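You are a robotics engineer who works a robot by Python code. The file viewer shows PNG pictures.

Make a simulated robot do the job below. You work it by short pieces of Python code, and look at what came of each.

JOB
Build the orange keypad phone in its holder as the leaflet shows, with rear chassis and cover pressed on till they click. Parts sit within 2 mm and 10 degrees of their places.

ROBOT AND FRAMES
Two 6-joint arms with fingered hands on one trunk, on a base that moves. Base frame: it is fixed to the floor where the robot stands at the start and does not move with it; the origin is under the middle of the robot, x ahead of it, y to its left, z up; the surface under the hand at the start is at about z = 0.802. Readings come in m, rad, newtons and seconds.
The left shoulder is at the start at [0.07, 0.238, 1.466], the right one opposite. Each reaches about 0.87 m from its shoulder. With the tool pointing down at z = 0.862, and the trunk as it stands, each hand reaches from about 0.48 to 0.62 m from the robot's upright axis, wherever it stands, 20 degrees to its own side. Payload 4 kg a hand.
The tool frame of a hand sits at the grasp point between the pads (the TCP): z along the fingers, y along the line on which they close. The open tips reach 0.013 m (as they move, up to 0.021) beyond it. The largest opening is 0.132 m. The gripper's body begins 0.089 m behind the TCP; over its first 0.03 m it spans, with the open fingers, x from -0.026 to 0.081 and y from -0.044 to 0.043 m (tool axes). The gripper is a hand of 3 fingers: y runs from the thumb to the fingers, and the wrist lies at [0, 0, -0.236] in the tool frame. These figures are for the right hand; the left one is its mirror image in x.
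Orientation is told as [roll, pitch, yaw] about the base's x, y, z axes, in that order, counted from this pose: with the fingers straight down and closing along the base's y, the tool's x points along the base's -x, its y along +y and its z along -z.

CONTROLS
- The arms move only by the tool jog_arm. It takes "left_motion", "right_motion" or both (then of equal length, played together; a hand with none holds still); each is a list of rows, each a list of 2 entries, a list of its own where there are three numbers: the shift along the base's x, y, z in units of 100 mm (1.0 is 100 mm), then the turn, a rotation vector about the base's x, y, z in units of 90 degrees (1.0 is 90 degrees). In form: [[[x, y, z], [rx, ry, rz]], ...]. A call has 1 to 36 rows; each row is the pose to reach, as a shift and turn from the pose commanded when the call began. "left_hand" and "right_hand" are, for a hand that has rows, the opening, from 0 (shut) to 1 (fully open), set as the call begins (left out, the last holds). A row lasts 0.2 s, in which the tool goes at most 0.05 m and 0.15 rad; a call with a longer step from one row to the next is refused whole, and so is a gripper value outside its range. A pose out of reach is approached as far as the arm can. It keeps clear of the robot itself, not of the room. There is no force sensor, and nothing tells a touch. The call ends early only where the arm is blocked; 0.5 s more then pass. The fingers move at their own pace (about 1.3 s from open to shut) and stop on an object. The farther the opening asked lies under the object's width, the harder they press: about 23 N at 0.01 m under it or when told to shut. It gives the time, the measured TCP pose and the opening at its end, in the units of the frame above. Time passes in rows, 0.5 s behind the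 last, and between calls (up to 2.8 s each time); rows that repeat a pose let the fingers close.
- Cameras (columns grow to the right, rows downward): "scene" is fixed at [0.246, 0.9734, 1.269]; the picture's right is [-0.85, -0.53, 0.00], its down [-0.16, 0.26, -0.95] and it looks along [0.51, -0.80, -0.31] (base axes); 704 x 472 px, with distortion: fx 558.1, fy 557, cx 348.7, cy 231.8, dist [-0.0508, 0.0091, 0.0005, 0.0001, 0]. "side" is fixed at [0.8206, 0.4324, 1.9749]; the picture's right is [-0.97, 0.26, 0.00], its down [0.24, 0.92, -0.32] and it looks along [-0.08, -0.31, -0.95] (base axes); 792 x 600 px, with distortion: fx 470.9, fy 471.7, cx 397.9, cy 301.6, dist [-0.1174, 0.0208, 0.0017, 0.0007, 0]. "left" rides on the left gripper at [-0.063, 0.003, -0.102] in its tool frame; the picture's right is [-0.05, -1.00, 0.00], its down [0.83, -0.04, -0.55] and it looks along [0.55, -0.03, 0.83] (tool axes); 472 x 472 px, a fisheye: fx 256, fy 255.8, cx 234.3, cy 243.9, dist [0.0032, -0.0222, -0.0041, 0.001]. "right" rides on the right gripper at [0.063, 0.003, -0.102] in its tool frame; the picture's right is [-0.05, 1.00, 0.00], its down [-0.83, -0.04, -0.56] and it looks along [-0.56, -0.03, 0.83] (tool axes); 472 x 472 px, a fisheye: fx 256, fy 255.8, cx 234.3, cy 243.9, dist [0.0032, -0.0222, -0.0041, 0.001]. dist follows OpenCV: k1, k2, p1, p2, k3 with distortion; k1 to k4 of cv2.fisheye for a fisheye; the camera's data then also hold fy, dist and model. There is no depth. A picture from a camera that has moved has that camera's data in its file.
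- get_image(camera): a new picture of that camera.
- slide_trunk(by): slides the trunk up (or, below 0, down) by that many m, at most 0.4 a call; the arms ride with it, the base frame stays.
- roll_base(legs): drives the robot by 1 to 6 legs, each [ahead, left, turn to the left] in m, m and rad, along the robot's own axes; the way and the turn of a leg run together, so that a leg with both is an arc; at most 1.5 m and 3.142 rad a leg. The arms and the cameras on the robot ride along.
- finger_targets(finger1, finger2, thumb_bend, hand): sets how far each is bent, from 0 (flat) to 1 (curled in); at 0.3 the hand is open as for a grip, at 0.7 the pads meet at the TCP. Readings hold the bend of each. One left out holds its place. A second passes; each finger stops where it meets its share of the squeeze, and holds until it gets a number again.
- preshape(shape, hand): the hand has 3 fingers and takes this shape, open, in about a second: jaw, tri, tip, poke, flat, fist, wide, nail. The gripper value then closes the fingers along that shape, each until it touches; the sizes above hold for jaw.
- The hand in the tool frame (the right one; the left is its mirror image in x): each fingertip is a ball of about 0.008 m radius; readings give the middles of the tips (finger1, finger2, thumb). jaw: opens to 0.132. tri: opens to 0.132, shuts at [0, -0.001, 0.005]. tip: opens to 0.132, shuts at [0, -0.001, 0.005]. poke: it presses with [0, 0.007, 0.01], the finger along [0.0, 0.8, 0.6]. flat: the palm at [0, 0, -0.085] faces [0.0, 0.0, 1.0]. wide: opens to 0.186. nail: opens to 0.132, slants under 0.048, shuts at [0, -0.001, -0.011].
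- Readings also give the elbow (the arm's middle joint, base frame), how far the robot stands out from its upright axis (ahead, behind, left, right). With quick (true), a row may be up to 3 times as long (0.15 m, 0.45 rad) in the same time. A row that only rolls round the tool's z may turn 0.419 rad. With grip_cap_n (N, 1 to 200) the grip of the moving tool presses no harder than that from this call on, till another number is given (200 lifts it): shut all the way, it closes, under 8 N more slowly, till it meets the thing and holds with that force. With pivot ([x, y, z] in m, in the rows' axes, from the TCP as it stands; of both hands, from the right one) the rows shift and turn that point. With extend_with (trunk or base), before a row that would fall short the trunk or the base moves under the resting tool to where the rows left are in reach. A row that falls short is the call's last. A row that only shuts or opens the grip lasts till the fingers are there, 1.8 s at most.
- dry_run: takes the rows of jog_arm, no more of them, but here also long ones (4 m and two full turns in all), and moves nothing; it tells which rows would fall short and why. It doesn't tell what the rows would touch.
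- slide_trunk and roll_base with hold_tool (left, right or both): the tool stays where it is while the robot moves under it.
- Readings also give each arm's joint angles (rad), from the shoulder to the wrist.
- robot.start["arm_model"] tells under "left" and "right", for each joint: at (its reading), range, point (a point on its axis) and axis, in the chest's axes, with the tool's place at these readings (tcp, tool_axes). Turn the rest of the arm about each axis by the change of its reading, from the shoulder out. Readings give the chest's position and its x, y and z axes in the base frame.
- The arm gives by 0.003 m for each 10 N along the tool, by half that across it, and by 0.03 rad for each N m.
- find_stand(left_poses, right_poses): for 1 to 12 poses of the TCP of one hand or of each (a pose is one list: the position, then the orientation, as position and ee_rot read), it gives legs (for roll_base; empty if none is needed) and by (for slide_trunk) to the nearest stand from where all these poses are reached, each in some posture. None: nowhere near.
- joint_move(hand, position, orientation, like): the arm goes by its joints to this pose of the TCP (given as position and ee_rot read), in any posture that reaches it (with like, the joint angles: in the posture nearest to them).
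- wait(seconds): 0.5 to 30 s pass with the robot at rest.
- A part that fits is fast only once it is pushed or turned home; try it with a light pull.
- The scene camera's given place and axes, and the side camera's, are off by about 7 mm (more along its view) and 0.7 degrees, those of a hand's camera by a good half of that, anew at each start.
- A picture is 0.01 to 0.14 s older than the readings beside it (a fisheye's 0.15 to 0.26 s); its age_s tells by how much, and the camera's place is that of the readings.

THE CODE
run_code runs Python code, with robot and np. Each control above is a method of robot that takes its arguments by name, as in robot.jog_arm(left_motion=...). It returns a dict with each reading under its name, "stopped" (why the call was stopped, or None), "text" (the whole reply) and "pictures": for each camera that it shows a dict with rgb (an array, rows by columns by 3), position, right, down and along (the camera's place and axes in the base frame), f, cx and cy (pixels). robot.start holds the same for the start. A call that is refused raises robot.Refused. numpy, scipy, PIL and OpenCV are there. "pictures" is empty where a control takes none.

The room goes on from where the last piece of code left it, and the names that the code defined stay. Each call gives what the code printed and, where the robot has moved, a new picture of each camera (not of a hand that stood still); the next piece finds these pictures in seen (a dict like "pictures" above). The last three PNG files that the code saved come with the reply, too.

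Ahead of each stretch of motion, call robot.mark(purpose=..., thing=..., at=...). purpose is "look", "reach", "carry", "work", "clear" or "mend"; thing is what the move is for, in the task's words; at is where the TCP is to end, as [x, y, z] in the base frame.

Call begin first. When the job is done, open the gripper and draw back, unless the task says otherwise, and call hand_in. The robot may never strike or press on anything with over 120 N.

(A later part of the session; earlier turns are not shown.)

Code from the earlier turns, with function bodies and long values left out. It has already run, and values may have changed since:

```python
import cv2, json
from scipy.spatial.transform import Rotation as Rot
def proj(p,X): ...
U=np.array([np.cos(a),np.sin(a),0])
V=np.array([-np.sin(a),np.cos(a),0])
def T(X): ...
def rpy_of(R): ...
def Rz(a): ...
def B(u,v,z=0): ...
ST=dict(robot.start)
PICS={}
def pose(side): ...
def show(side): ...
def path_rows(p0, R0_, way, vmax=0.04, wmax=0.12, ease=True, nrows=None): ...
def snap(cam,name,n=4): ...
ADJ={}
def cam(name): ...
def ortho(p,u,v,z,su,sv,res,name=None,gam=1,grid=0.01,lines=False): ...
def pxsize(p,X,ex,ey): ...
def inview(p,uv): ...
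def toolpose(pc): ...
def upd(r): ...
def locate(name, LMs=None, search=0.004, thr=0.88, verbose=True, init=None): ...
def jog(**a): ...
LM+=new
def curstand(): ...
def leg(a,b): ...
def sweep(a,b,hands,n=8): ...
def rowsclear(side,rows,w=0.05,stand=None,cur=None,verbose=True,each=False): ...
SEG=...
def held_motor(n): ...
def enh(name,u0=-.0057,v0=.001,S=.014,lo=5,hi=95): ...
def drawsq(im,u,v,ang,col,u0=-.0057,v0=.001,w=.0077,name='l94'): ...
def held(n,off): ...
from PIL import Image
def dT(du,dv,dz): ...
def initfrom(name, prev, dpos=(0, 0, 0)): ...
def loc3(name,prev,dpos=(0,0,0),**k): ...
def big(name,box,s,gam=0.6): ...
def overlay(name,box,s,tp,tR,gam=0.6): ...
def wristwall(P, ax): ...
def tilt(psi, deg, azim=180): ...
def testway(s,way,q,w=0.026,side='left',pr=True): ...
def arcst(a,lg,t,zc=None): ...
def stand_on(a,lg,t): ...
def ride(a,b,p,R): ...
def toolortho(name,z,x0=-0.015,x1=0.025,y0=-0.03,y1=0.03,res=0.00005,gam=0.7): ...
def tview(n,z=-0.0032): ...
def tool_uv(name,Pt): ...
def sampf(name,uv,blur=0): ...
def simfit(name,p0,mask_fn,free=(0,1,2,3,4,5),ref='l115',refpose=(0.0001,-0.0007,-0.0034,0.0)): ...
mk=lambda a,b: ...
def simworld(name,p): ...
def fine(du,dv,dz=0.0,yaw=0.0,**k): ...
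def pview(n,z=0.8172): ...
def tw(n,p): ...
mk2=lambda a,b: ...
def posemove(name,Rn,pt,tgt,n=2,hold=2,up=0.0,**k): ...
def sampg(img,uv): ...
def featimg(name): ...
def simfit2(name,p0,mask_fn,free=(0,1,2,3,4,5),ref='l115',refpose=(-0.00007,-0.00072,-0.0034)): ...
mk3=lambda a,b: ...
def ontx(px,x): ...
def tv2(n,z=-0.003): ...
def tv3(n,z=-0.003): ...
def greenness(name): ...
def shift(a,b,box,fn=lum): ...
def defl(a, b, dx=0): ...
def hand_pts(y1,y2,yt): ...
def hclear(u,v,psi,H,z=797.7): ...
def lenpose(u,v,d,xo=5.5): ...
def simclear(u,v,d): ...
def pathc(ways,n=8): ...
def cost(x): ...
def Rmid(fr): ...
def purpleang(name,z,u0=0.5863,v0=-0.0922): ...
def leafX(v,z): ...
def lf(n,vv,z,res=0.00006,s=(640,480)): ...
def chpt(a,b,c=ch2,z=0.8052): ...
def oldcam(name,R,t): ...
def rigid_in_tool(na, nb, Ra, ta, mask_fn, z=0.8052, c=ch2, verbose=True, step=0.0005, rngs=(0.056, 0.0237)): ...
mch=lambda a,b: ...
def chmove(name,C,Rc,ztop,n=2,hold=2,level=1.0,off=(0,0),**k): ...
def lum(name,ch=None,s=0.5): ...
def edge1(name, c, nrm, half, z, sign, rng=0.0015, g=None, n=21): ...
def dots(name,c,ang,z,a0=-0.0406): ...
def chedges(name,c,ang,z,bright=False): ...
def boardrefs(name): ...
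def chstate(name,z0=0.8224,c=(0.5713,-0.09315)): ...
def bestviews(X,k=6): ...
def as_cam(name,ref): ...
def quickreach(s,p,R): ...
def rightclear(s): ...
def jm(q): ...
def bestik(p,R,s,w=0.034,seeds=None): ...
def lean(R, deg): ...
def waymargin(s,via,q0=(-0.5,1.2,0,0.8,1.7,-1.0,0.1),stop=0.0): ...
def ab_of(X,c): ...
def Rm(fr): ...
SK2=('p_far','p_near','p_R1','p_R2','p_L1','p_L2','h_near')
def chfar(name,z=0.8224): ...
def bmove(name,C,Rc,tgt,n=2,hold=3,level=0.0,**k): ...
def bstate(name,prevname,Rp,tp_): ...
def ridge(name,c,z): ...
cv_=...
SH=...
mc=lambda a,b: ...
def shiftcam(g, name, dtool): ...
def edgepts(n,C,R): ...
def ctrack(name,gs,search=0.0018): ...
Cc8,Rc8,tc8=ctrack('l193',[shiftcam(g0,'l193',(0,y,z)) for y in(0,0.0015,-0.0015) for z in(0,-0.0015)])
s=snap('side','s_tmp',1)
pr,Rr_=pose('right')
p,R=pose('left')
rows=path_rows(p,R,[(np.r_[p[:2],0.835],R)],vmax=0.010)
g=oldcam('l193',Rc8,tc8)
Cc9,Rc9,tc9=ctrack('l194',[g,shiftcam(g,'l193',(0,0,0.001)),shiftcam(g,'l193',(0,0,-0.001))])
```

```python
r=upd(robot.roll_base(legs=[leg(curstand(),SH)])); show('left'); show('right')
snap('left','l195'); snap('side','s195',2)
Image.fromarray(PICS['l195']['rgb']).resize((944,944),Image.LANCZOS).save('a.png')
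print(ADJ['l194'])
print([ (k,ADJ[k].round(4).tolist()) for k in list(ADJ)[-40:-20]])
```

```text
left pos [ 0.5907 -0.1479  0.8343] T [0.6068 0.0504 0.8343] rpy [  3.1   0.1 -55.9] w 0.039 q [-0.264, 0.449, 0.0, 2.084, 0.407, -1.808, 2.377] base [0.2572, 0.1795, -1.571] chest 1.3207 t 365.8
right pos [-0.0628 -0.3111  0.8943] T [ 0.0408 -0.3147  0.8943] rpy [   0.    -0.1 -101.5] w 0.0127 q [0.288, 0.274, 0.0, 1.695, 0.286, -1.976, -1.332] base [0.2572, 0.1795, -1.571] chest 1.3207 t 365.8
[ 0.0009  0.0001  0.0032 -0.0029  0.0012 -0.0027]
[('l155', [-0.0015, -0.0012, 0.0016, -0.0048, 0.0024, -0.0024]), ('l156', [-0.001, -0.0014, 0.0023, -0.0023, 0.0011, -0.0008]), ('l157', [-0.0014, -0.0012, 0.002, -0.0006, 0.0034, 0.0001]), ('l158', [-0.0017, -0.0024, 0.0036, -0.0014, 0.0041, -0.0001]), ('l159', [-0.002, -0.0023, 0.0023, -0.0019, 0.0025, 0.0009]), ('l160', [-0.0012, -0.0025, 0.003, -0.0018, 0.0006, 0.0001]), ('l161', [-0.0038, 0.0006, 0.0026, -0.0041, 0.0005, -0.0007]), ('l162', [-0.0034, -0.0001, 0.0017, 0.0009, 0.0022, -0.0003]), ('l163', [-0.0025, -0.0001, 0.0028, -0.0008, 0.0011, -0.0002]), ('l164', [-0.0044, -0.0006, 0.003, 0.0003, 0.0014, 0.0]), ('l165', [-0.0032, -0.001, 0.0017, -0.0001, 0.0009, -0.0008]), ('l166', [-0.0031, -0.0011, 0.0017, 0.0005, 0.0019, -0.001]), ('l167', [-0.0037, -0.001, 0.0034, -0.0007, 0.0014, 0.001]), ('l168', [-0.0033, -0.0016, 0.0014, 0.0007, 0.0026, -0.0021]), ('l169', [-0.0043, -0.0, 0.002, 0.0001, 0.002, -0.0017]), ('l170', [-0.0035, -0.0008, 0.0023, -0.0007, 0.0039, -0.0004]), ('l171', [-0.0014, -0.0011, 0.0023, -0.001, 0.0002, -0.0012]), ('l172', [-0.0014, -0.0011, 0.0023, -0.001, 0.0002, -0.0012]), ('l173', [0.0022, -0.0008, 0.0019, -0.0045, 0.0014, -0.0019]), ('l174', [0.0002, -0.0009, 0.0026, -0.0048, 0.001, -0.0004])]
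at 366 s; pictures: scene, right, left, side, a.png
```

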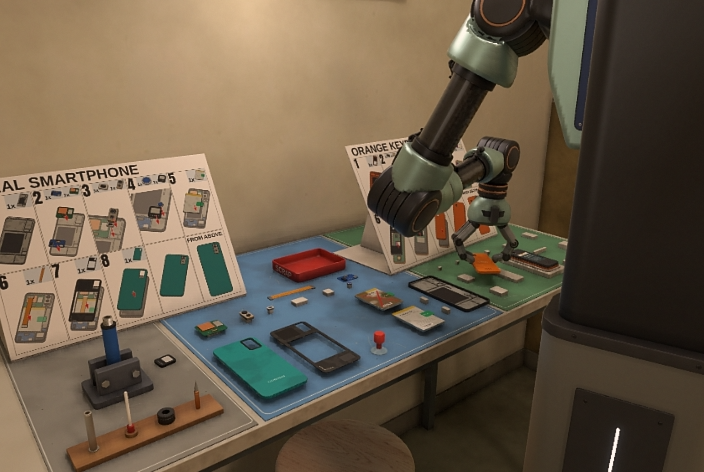

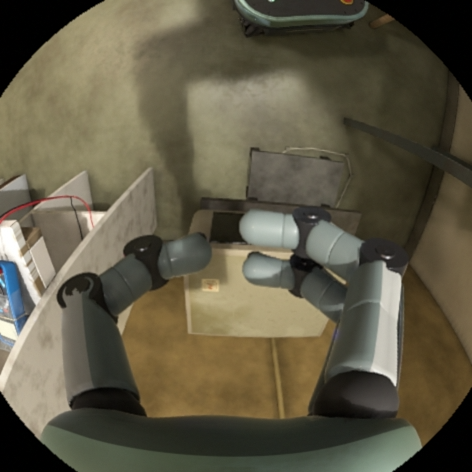

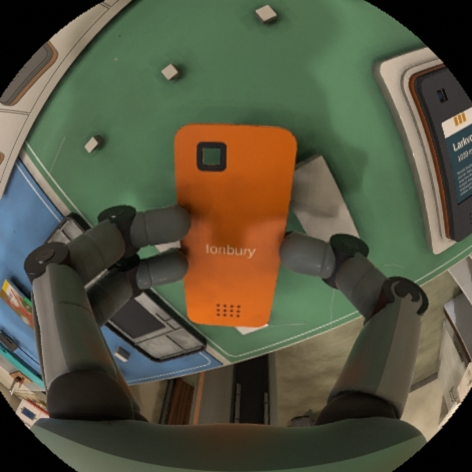

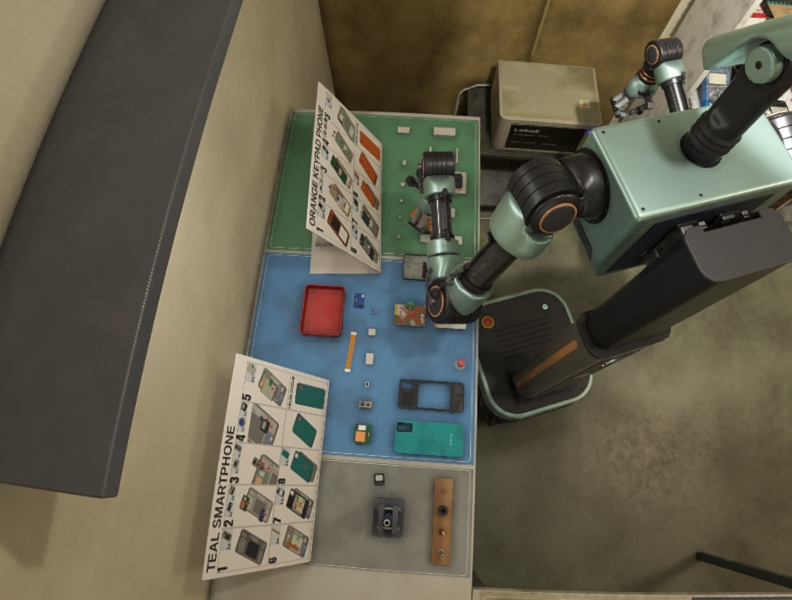

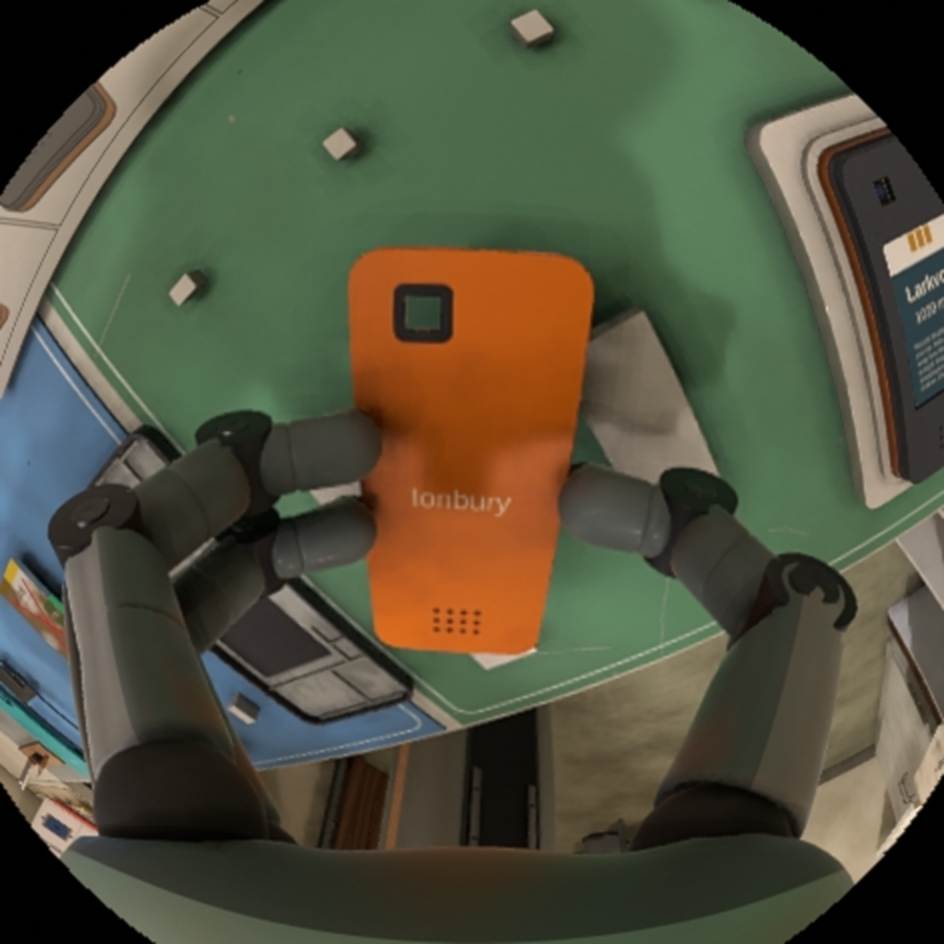

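```python
ADJ['l195']=ADJ['l194'].copy()
locate('l195',search=0.006)
g=oldcam('l194',Rc9,tc9)
Cc10,Rc10,tc10=ctrack('l195',[g])
o1=ortho(cam('l195'),0.572,0.008,0.808,0.13,0.08,0.00015,None,grid=0.01)
o2=ortho(cam('s195'),0.572,0.008,0.808,0.13,0.08,0.00015,None,grid=0.01)
Image.fromarray(np.hstack([o1,o2])).save('a.png')
print(SEG.keys(),SK2)
print([ (T(l['X'])*1e3).round(1).tolist() for l in LM if l.get('ok') and not l.get('gone') and -0.03<T(l['X'])[1]<0.04 and 0.52<T(l['X'])[0]<0.62])
```

```text
l195 n 24 med 0.5 adj [ 0.0018 -0.0009  0.0022 -0.0037 -0.0024 -0.0007] tool T [0.6052 0.0485 0.833 ] rpy [  2.84  -0.04 -55.91]
l195 n 34 med 0.18 centre [601.09  52.76 835.44] rot(u,v,z) [ 0.38 -0.2  49.5 ] in tool [ 5.86  1.04 -2.36]
l195 edges in tool [[-11.64, 25.77, -1.19], [12.36, 25.43, -1.32], [-0.36, -23.35, -3.39]]
   corner heights [835.39, 835.79, 835.09, 835.49]
dict_keys(['h_far', 'h_near', 'h_L1', 'h_L2', 'h_R1', 'h_R2', 'p_far', 'p_near', 'p_L1', 'p_L2', 'p_R1', 'p_R2']) ('p_far', 'p_near', 'p_R1', 'p_R2', 'p_L1', 'p_L2', 'h_near')
[]
at 366 s; pictures: a.png
```

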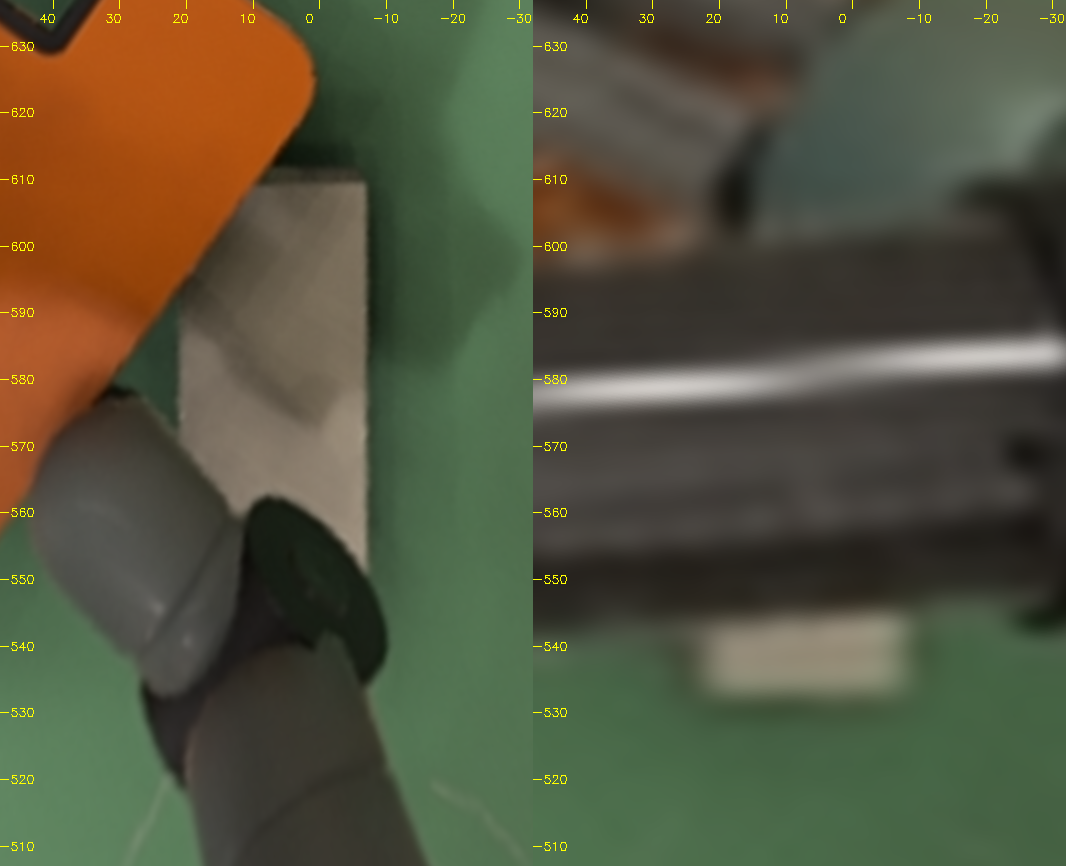

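```python
Rgc=Rz(np.radians(-0.1-cv_[2]))
def cgoal(name,C,Rc,tgt,level=1.0,Rg=None):
    Rg=Rgc if Rg is None else Rg
    tp,tR=toolpose(cam(name)); rvv=Rot.from_matrix(Rg@Rc.T).as_rotvec(); rvv[:2]*=level
    Rd=Rot.from_rotvec(rvv).as_matrix(); Rn=Rd@tR; pin=(C-tp)@tR; pn=tgt-Rn@pin
    p,R=pose('left'); return p+(pn-tp),Rd@R
pg,Rg_=cgoal('l195',Cc10,Rc10,B(0.5715,0.0148,0.8165))
p,R=pose('left')
mid=(p+pg)/2; mid[2]=p[2]-0.003
Rm=Rot.from_rotvec(Rot.from_matrix(Rg_@R.T).as_rotvec()*0.65).as_matrix()@R
rows=path_rows(p,R,[(p+(pg-p)*0.7+[0,0,0.008],Rm),(pg,Rg_)],vmax=0.02,wmax=0.12)
print(T(pg),np.degrees(rpy_of(Rg_)),len(rows))
rowsclear('left',rows,w=0.04)
print(robot.dry_run(left_motion=rows)['text'][:400])
print({k:v for k,v in ST.items() if 'left' in k})
```

```text
[0.579  0.0156 0.8154] [  2.7525  -0.1203 -19.6918] 7
left 7 rows; min clear (d,sphere,row) {} ikerr 0.0 q6 min -1.87 q2 0.24 0.42 elbow min 1.97 q7 2.42 2.89
every row is in reach
left fingertips at the last pose, as now bent (base frame): [[0.572, -0.152, 0.827], [0.55, -0.141, 0.826], [0.542, -0.199, 0.826]]
{'left_position': [0.5907, -0.1479, 0.8343], 'left_ee_rot': [0.054, 0.002, -0.975], 'left_width': 0.039, 'left_shape': 'nail', 'left_bend': [0.63, 0.61, 0.46], 'left_fingertips': [[-0.0116, 0.0258, -0.0115], [0.0124, 0.029, -0.0098], [-0.0001, -0.0295, -0.0122]], 'left_joint angles': [-0.264, 0.449, 0.0, 2.084, 0.407, -1.808, 2.377], 'left_elbow': [0.6329, 0.1552, 1.0354], 'trunk travel left (down, up)': [-0.766, 0.174], "left joints allow a turn about the tool's z of": [5.236, -0.524]}
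at 366 s; pictures: scene, side
```

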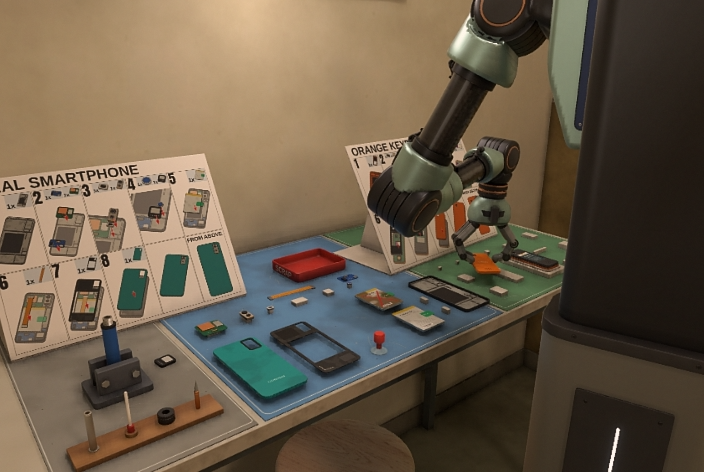

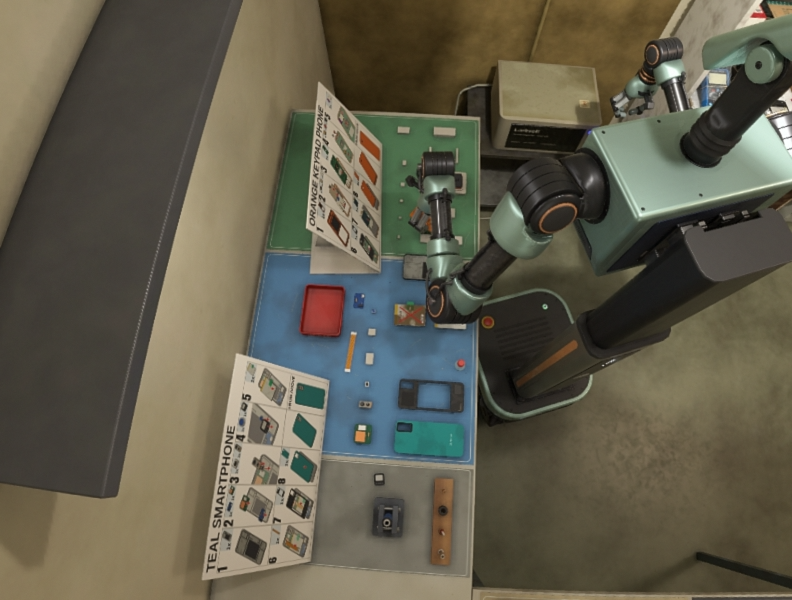

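```python
jog(left_motion=rows+[rows[-1]]); show('left')
snap('left','l196'); ADJ['l196']=ADJ['l195'].copy()
locate('l196',search=0.005)
g=oldcam('l195',Rc10,tc10)
tpa,tRa=toolpose(cam('l195'))
Cc11,Rc11,tc11=ctrack('l196',[g])
Image.fromarray(PICS['l196']['rgb']).resize((944,944),Image.LANCZOS).save('a.png')
print(ST['left_fingertips'])
```

```text
left pos [ 0.5521 -0.1702  0.815 ] T [0.5775 0.0168 0.815 ] rpy [  2.5  -0.2 -19.8] w 0.039 q [-0.171, 0.232, 0.0, 1.983, 0.216, -1.841, 2.885] base [0.2572, 0.1796, -1.569] chest 1.3207 t 367.6
l196 n 27 med 0.36 adj [-0.0002  0.0004  0.003  -0.0036 -0.006  -0.008 ] tool T [0.578  0.0149 0.8139] rpy [  2.12  -0.59 -20.01]
l196 n 38 med 0.13 centre [571.89  15.99 815.67] rot(u,v,z) [-0.52  0.67 85.49] in tool [ 6.08  1.07 -1.78]
l196 edges in tool [[-11.6, 25.82, -0.31], [12.4, 25.44, -0.63], [-0.4, -23.3, -2.92]]
   corner heights [815.24, 815.45, 815.89, 816.1]
[[-0.0116, 0.0258, -0.0115], [0.0124, 0.029, -0.0098], [-0.0001, -0.0295, -0.0122]]
at 368 s; pictures: scene, left, side, a.png
```

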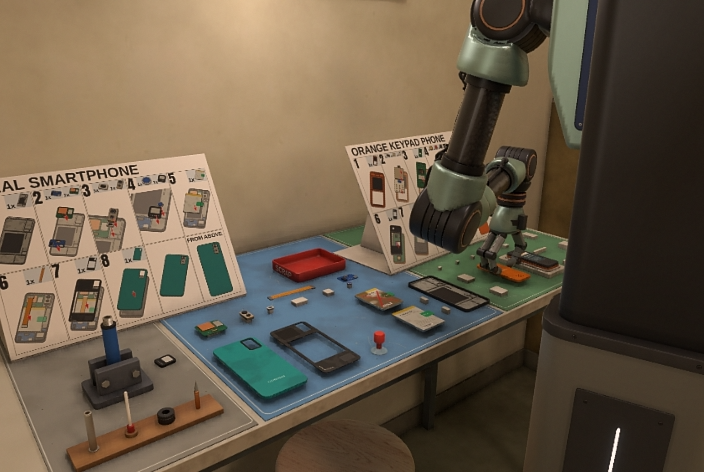

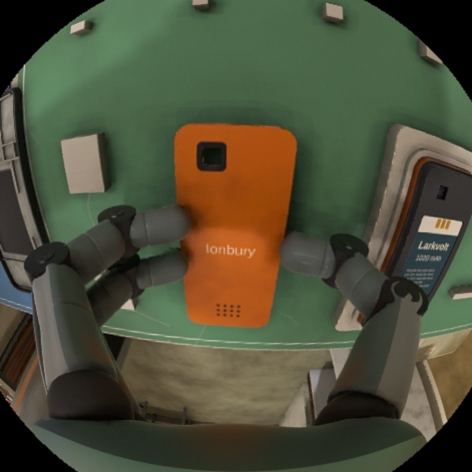

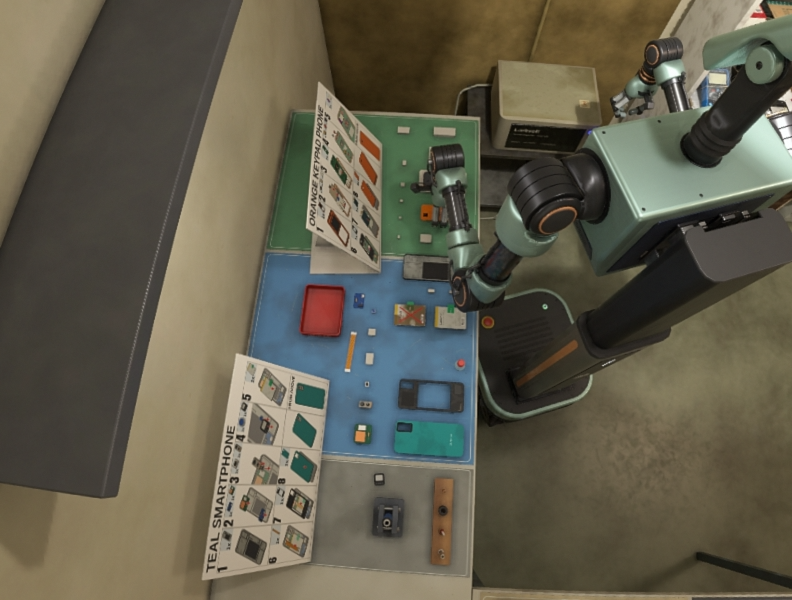

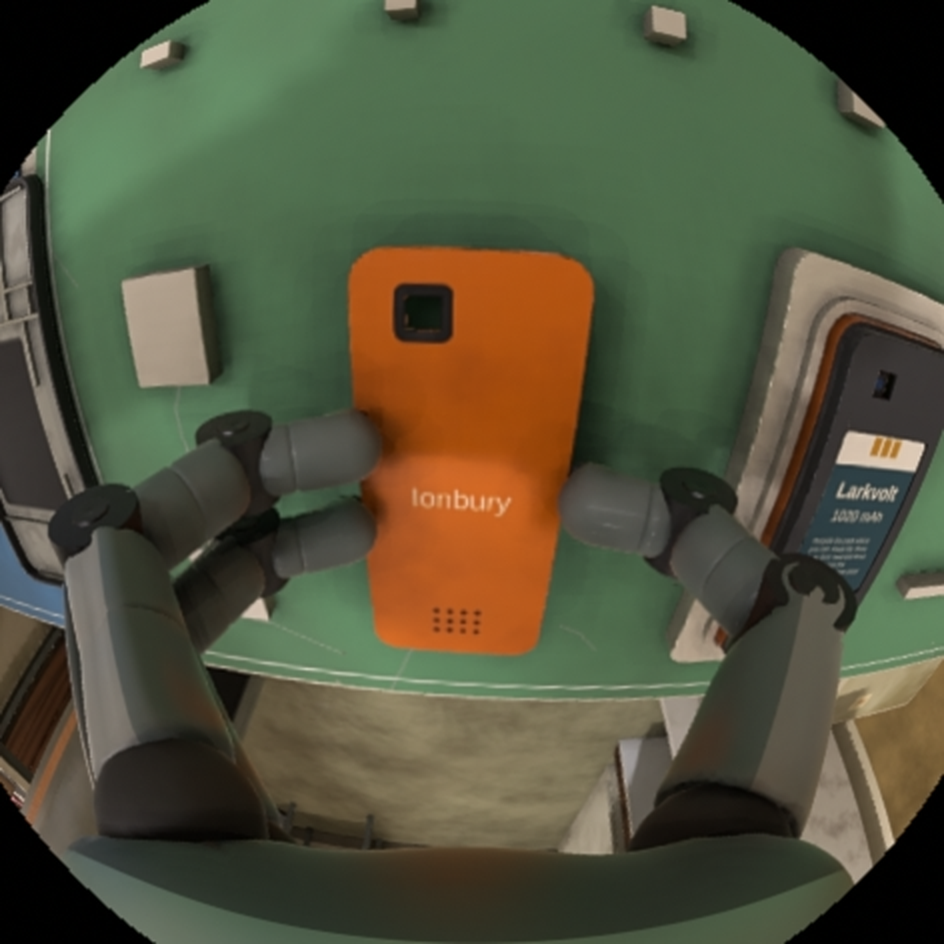

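```python
c=[]
for n in PICS:
    if n not in ADJ or PICS[n]['cam']!='left': continue
    try: k=int(n[1:])
    except: continue
    if k<60: continue
    p=cam(n); X=B(0.585,0.007,0.808)
    if np.dot(X-p['position'],p['along'])>0.03 and inview(p,proj(p,X)):
        c.append((round(pxsize(p,X,U,V)[1]*1e3,2),n,(T(p['position'])*1e3).round().tolist()))
c.sort(); print(c[:24])
ims=[]
for s,n,_ in c[:12]:
    o=ortho(cam(n),0.572,0.008,0.808,0.10,0.05,0.00025,None,grid=0.01); cv2.putText(o,n,(60,390),0,.6,(255,0,0),2); ims.append(o)
Image.fromarray(np.vstack([np.hstack(ims[:6]),np.hstack(ims[6:12])])).save('a.png')
```

```text
[(np.float64(0.41), 'l142', [589.0, 44.0, 900.0]), (np.float64(0.42), 'l143', [589.0, 44.0, 903.0]), (np.float64(0.44), 'l141', [589.0, 47.0, 906.0]), (np.float64(0.48), 'l67', [635.0, 9.0, 907.0]), (np.float64(0.48), 'l68', [635.0, 9.0, 907.0]), (np.float64(0.51), 'l66', [633.0, 11.0, 918.0]), (np.float64(0.52), 'l119', [584.0, -31.0, 918.0]), (np.float64(0.52), 'l120', [584.0, -31.0, 918.0]), (np.float64(0.52), 'l146', [582.0, -30.0, 917.0]), (np.float64(0.52), 'l147', [582.0, -30.0, 917.0]), (np.float64(0.53), 'l121', [585.0, -32.0, 918.0]), (np.float64(0.53), 'l122', [584.0, -31.0, 918.0]), (np.float64(0.53), 'l123', [584.0, -31.0, 918.0]), (np.float64(0.53), 'l125', [604.0, -31.0, 919.0]), (np.float64(0.53), 'l126', [604.0, -31.0, 918.0]), (np.float64(0.53), 'l127', [599.0, -31.0, 918.0]), (np.float64(0.53), 'l144', [587.0, -30.0, 921.0]), (np.float64(0.53), 'l145', [583.0, -31.0, 919.0]), (np.float64(0.53), 'l196', [639.0, 12.0, 917.0]), (np.float64(0.54), 'l124', [601.0, -32.0, 919.0]), (np.float64(0.54), 'l69', [635.0, 9.0, 924.0]), (np.float64(0.55), 'l118', [587.0, -31.0, 924.0]), (np.float64(0.59), 'l128', [579.0, -32.0, 936.0]), (np.float64(0.62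), 'l195', [653.0, 9.0, 935.0])]
at 368 s; pictures: a.png
```

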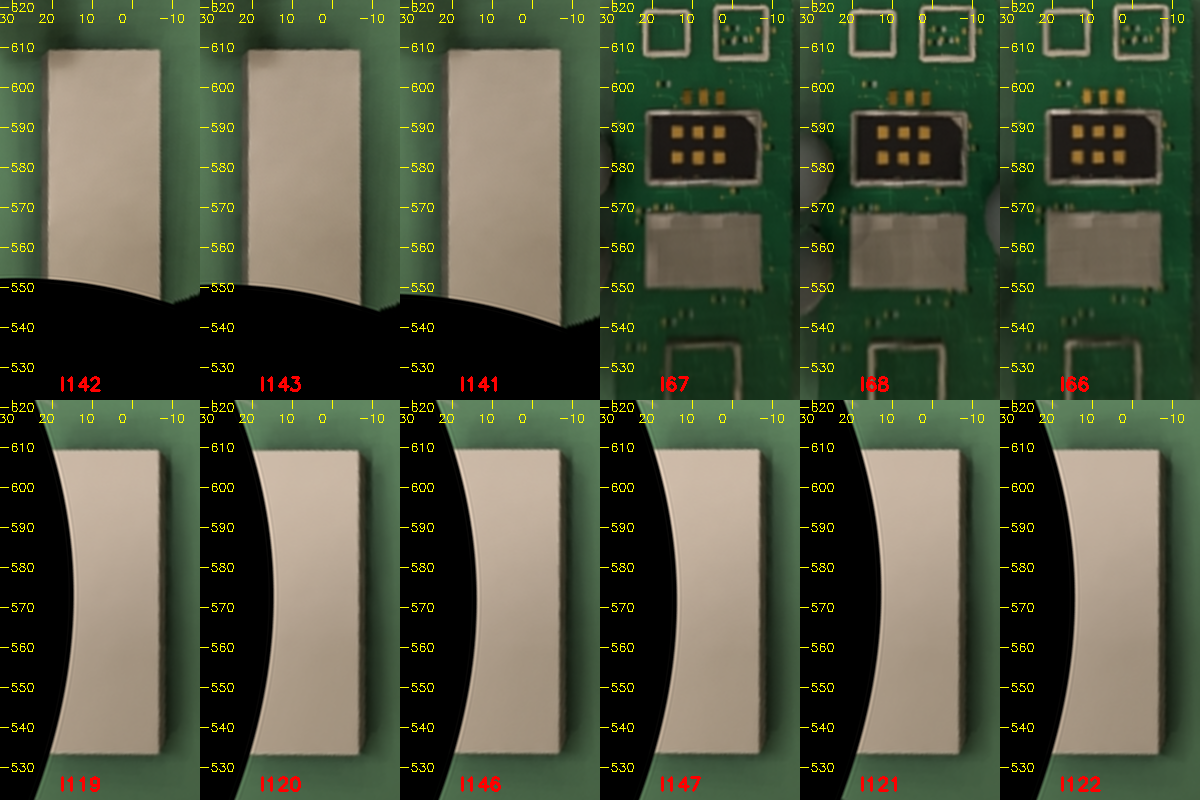

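```python
def cmove(name,C,Rc,tgt,n=2,hold=2,level=1.0,Rg=None,**k):
    Rg=Rgc if Rg is None else Rg
    tp,tR=toolpose(cam(name)); rvv=Rot.from_matrix(Rg@Rc.T).as_rotvec(); rvv[:2]*=level
    return posemove(name,Rot.from_rotvec(rvv).as_matrix()@tR,(C-tp)@tR*1000,tgt,n=n,hold=hold,**k)
cmove('l196',Cc11,Rc11,B(0.5715,0.0146,0.8093),n=3,hold=2,level=0.5)
snap('left','l197'); ADJ['l197']=ADJ['l196'].copy()
locate('l197',search=0.003)
g=oldcam('l196',Rc11,tc11)
Cc12,Rc12,tc12=ctrack('l197',[g,shiftcam(g,'l196',(0,0,-0.001))])
Image.fromarray(PICS['l197']['rgb']).resize((944,944),Image.LANCZOS).save('a.png')
print(ST['left_fingertips'])
```

```text
shift [-0.38 -1.36 -6.37] turn [ 0.38 -0.06  0.18]
left pos [ 0.5521 -0.1719  0.8087] T [0.578  0.0152 0.8087] rpy [  2.8  -0.3 -19.3] w 0.039 q [-0.168, 0.22, 0.0, 1.96, 0.204, -1.827, 2.883] base [0.2572, 0.1796, -1.569] chest 1.321 t 368.7
l197 n 23 med 0.27 adj [ 0.0026 -0.0001  0.0021 -0.007  -0.0059 -0.0041] tool T [0.5768 0.0131 0.8075] rpy [  2.44  -0.61 -19.37]
l197 n 38 med 0.14 centre [570.72  14.17 809.25] rot(u,v,z) [-0.3   0.44 86.12] in tool [ 6.09  1.07 -1.76]
l197 edges in tool [[-11.6, 25.82, -0.28], [12.4, 25.44, -0.6], [-0.4, -23.3, -2.92]]
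   corner heights [808.96, 809.15, 809.36, 809.55]
[[-0.0116, 0.0258, -0.0115], [0.0124, 0.029, -0.0098], [-0.0001, -0.0295, -0.0122]]
at 369 s; pictures: scene, left, side, a.png
```

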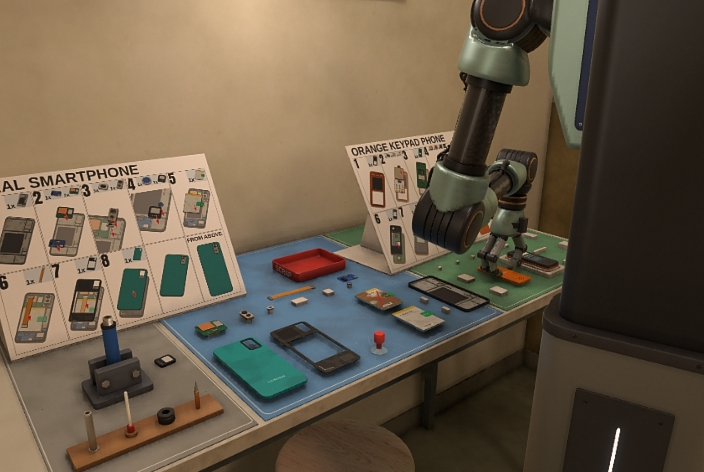

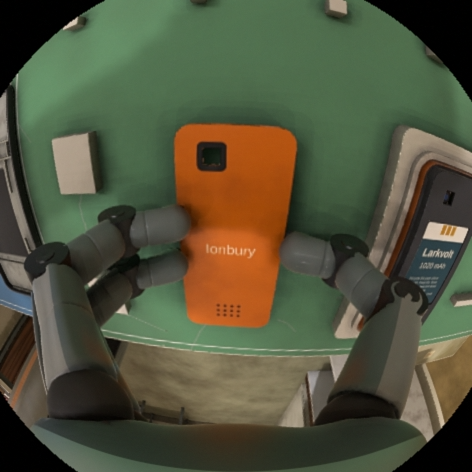

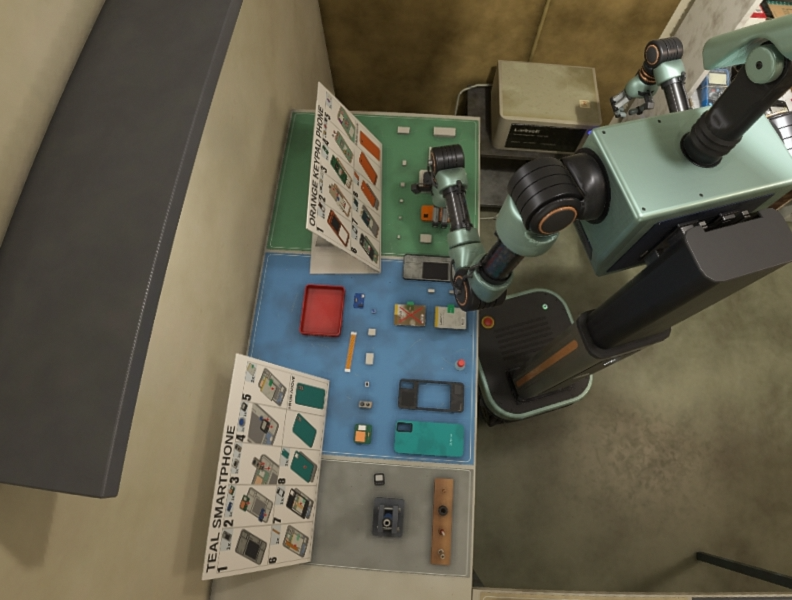

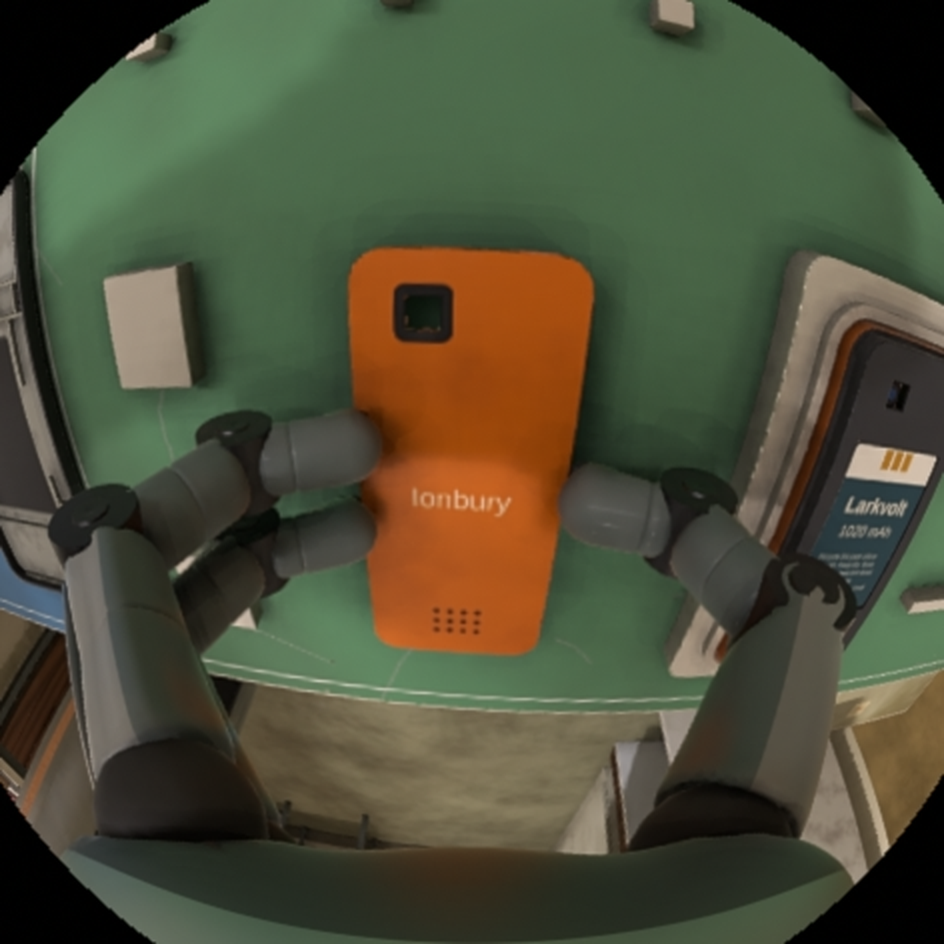

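```python
d=dT(0,0.0025,-0.0004)
rows=[[(np.array([0,0,-0.0004])/0.1).tolist(),[0,0,0]]]*2+[[(d*f/0.1).tolist(),[0,0,0]] for f in (0.5,1,1,1)]
jog(left_motion=rows,left_hand=0.356,grip_cap_n=6); show('left')
snap('left','l198'); ADJ['l198']=ADJ['l197'].copy()
locate('l198',search=0.003)
g=oldcam('l198',Rc12,tc12); g2=oldcam('l197',Rc12,tc12)
Cc13,Rc13,tc13=ctrack('l198',[g,g2,shiftcam(g2,'l197',(0,0.002,0)),shiftcam(g2,'l197',(0,0.004,0))])
Image.fromarray(PICS['l198']['rgb']).resize((944,944),Image.LANCZOS).save('a.png')
print(ST['left_fingertips'])
```

```text
left pos [ 0.5517 -0.1695  0.8086] T [0.5769 0.0173 0.8086] rpy [  2.8  -0.3 -19.3] w 0.0487 q [-0.176, 0.227, 0.0, 1.969, 0.211, -1.824, 2.889] base [0.2572, 0.1796, -1.569] chest 1.321 t 370.8
l198 n 23 med 0.35 adj [ 0.003  -0.001   0.0025 -0.0049 -0.001  -0.0013] tool T [0.577  0.0155 0.8075] rpy [  2.59  -0.46 -19.4 ]
l198 n 38 med 0.18 centre [571.14  16.04 807.46] rot(u,v,z) [-0.41  0.26 85.79] in tool [5.88 0.44 0.02]
l198 edges in tool [[-11.73, 25.09, 1.44], [12.27, 24.84, 1.27], [-0.27, -23.96, -1.23]]
   corner heights [807.34, 807.2, 807.72, 807.57]
[[-0.0123, 0.0322, -0.0107], [0.0118, 0.0314, -0.011], [0.0001, -0.0322, -0.012]]
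at 371 s; pictures: scene, left, side, a.png
```

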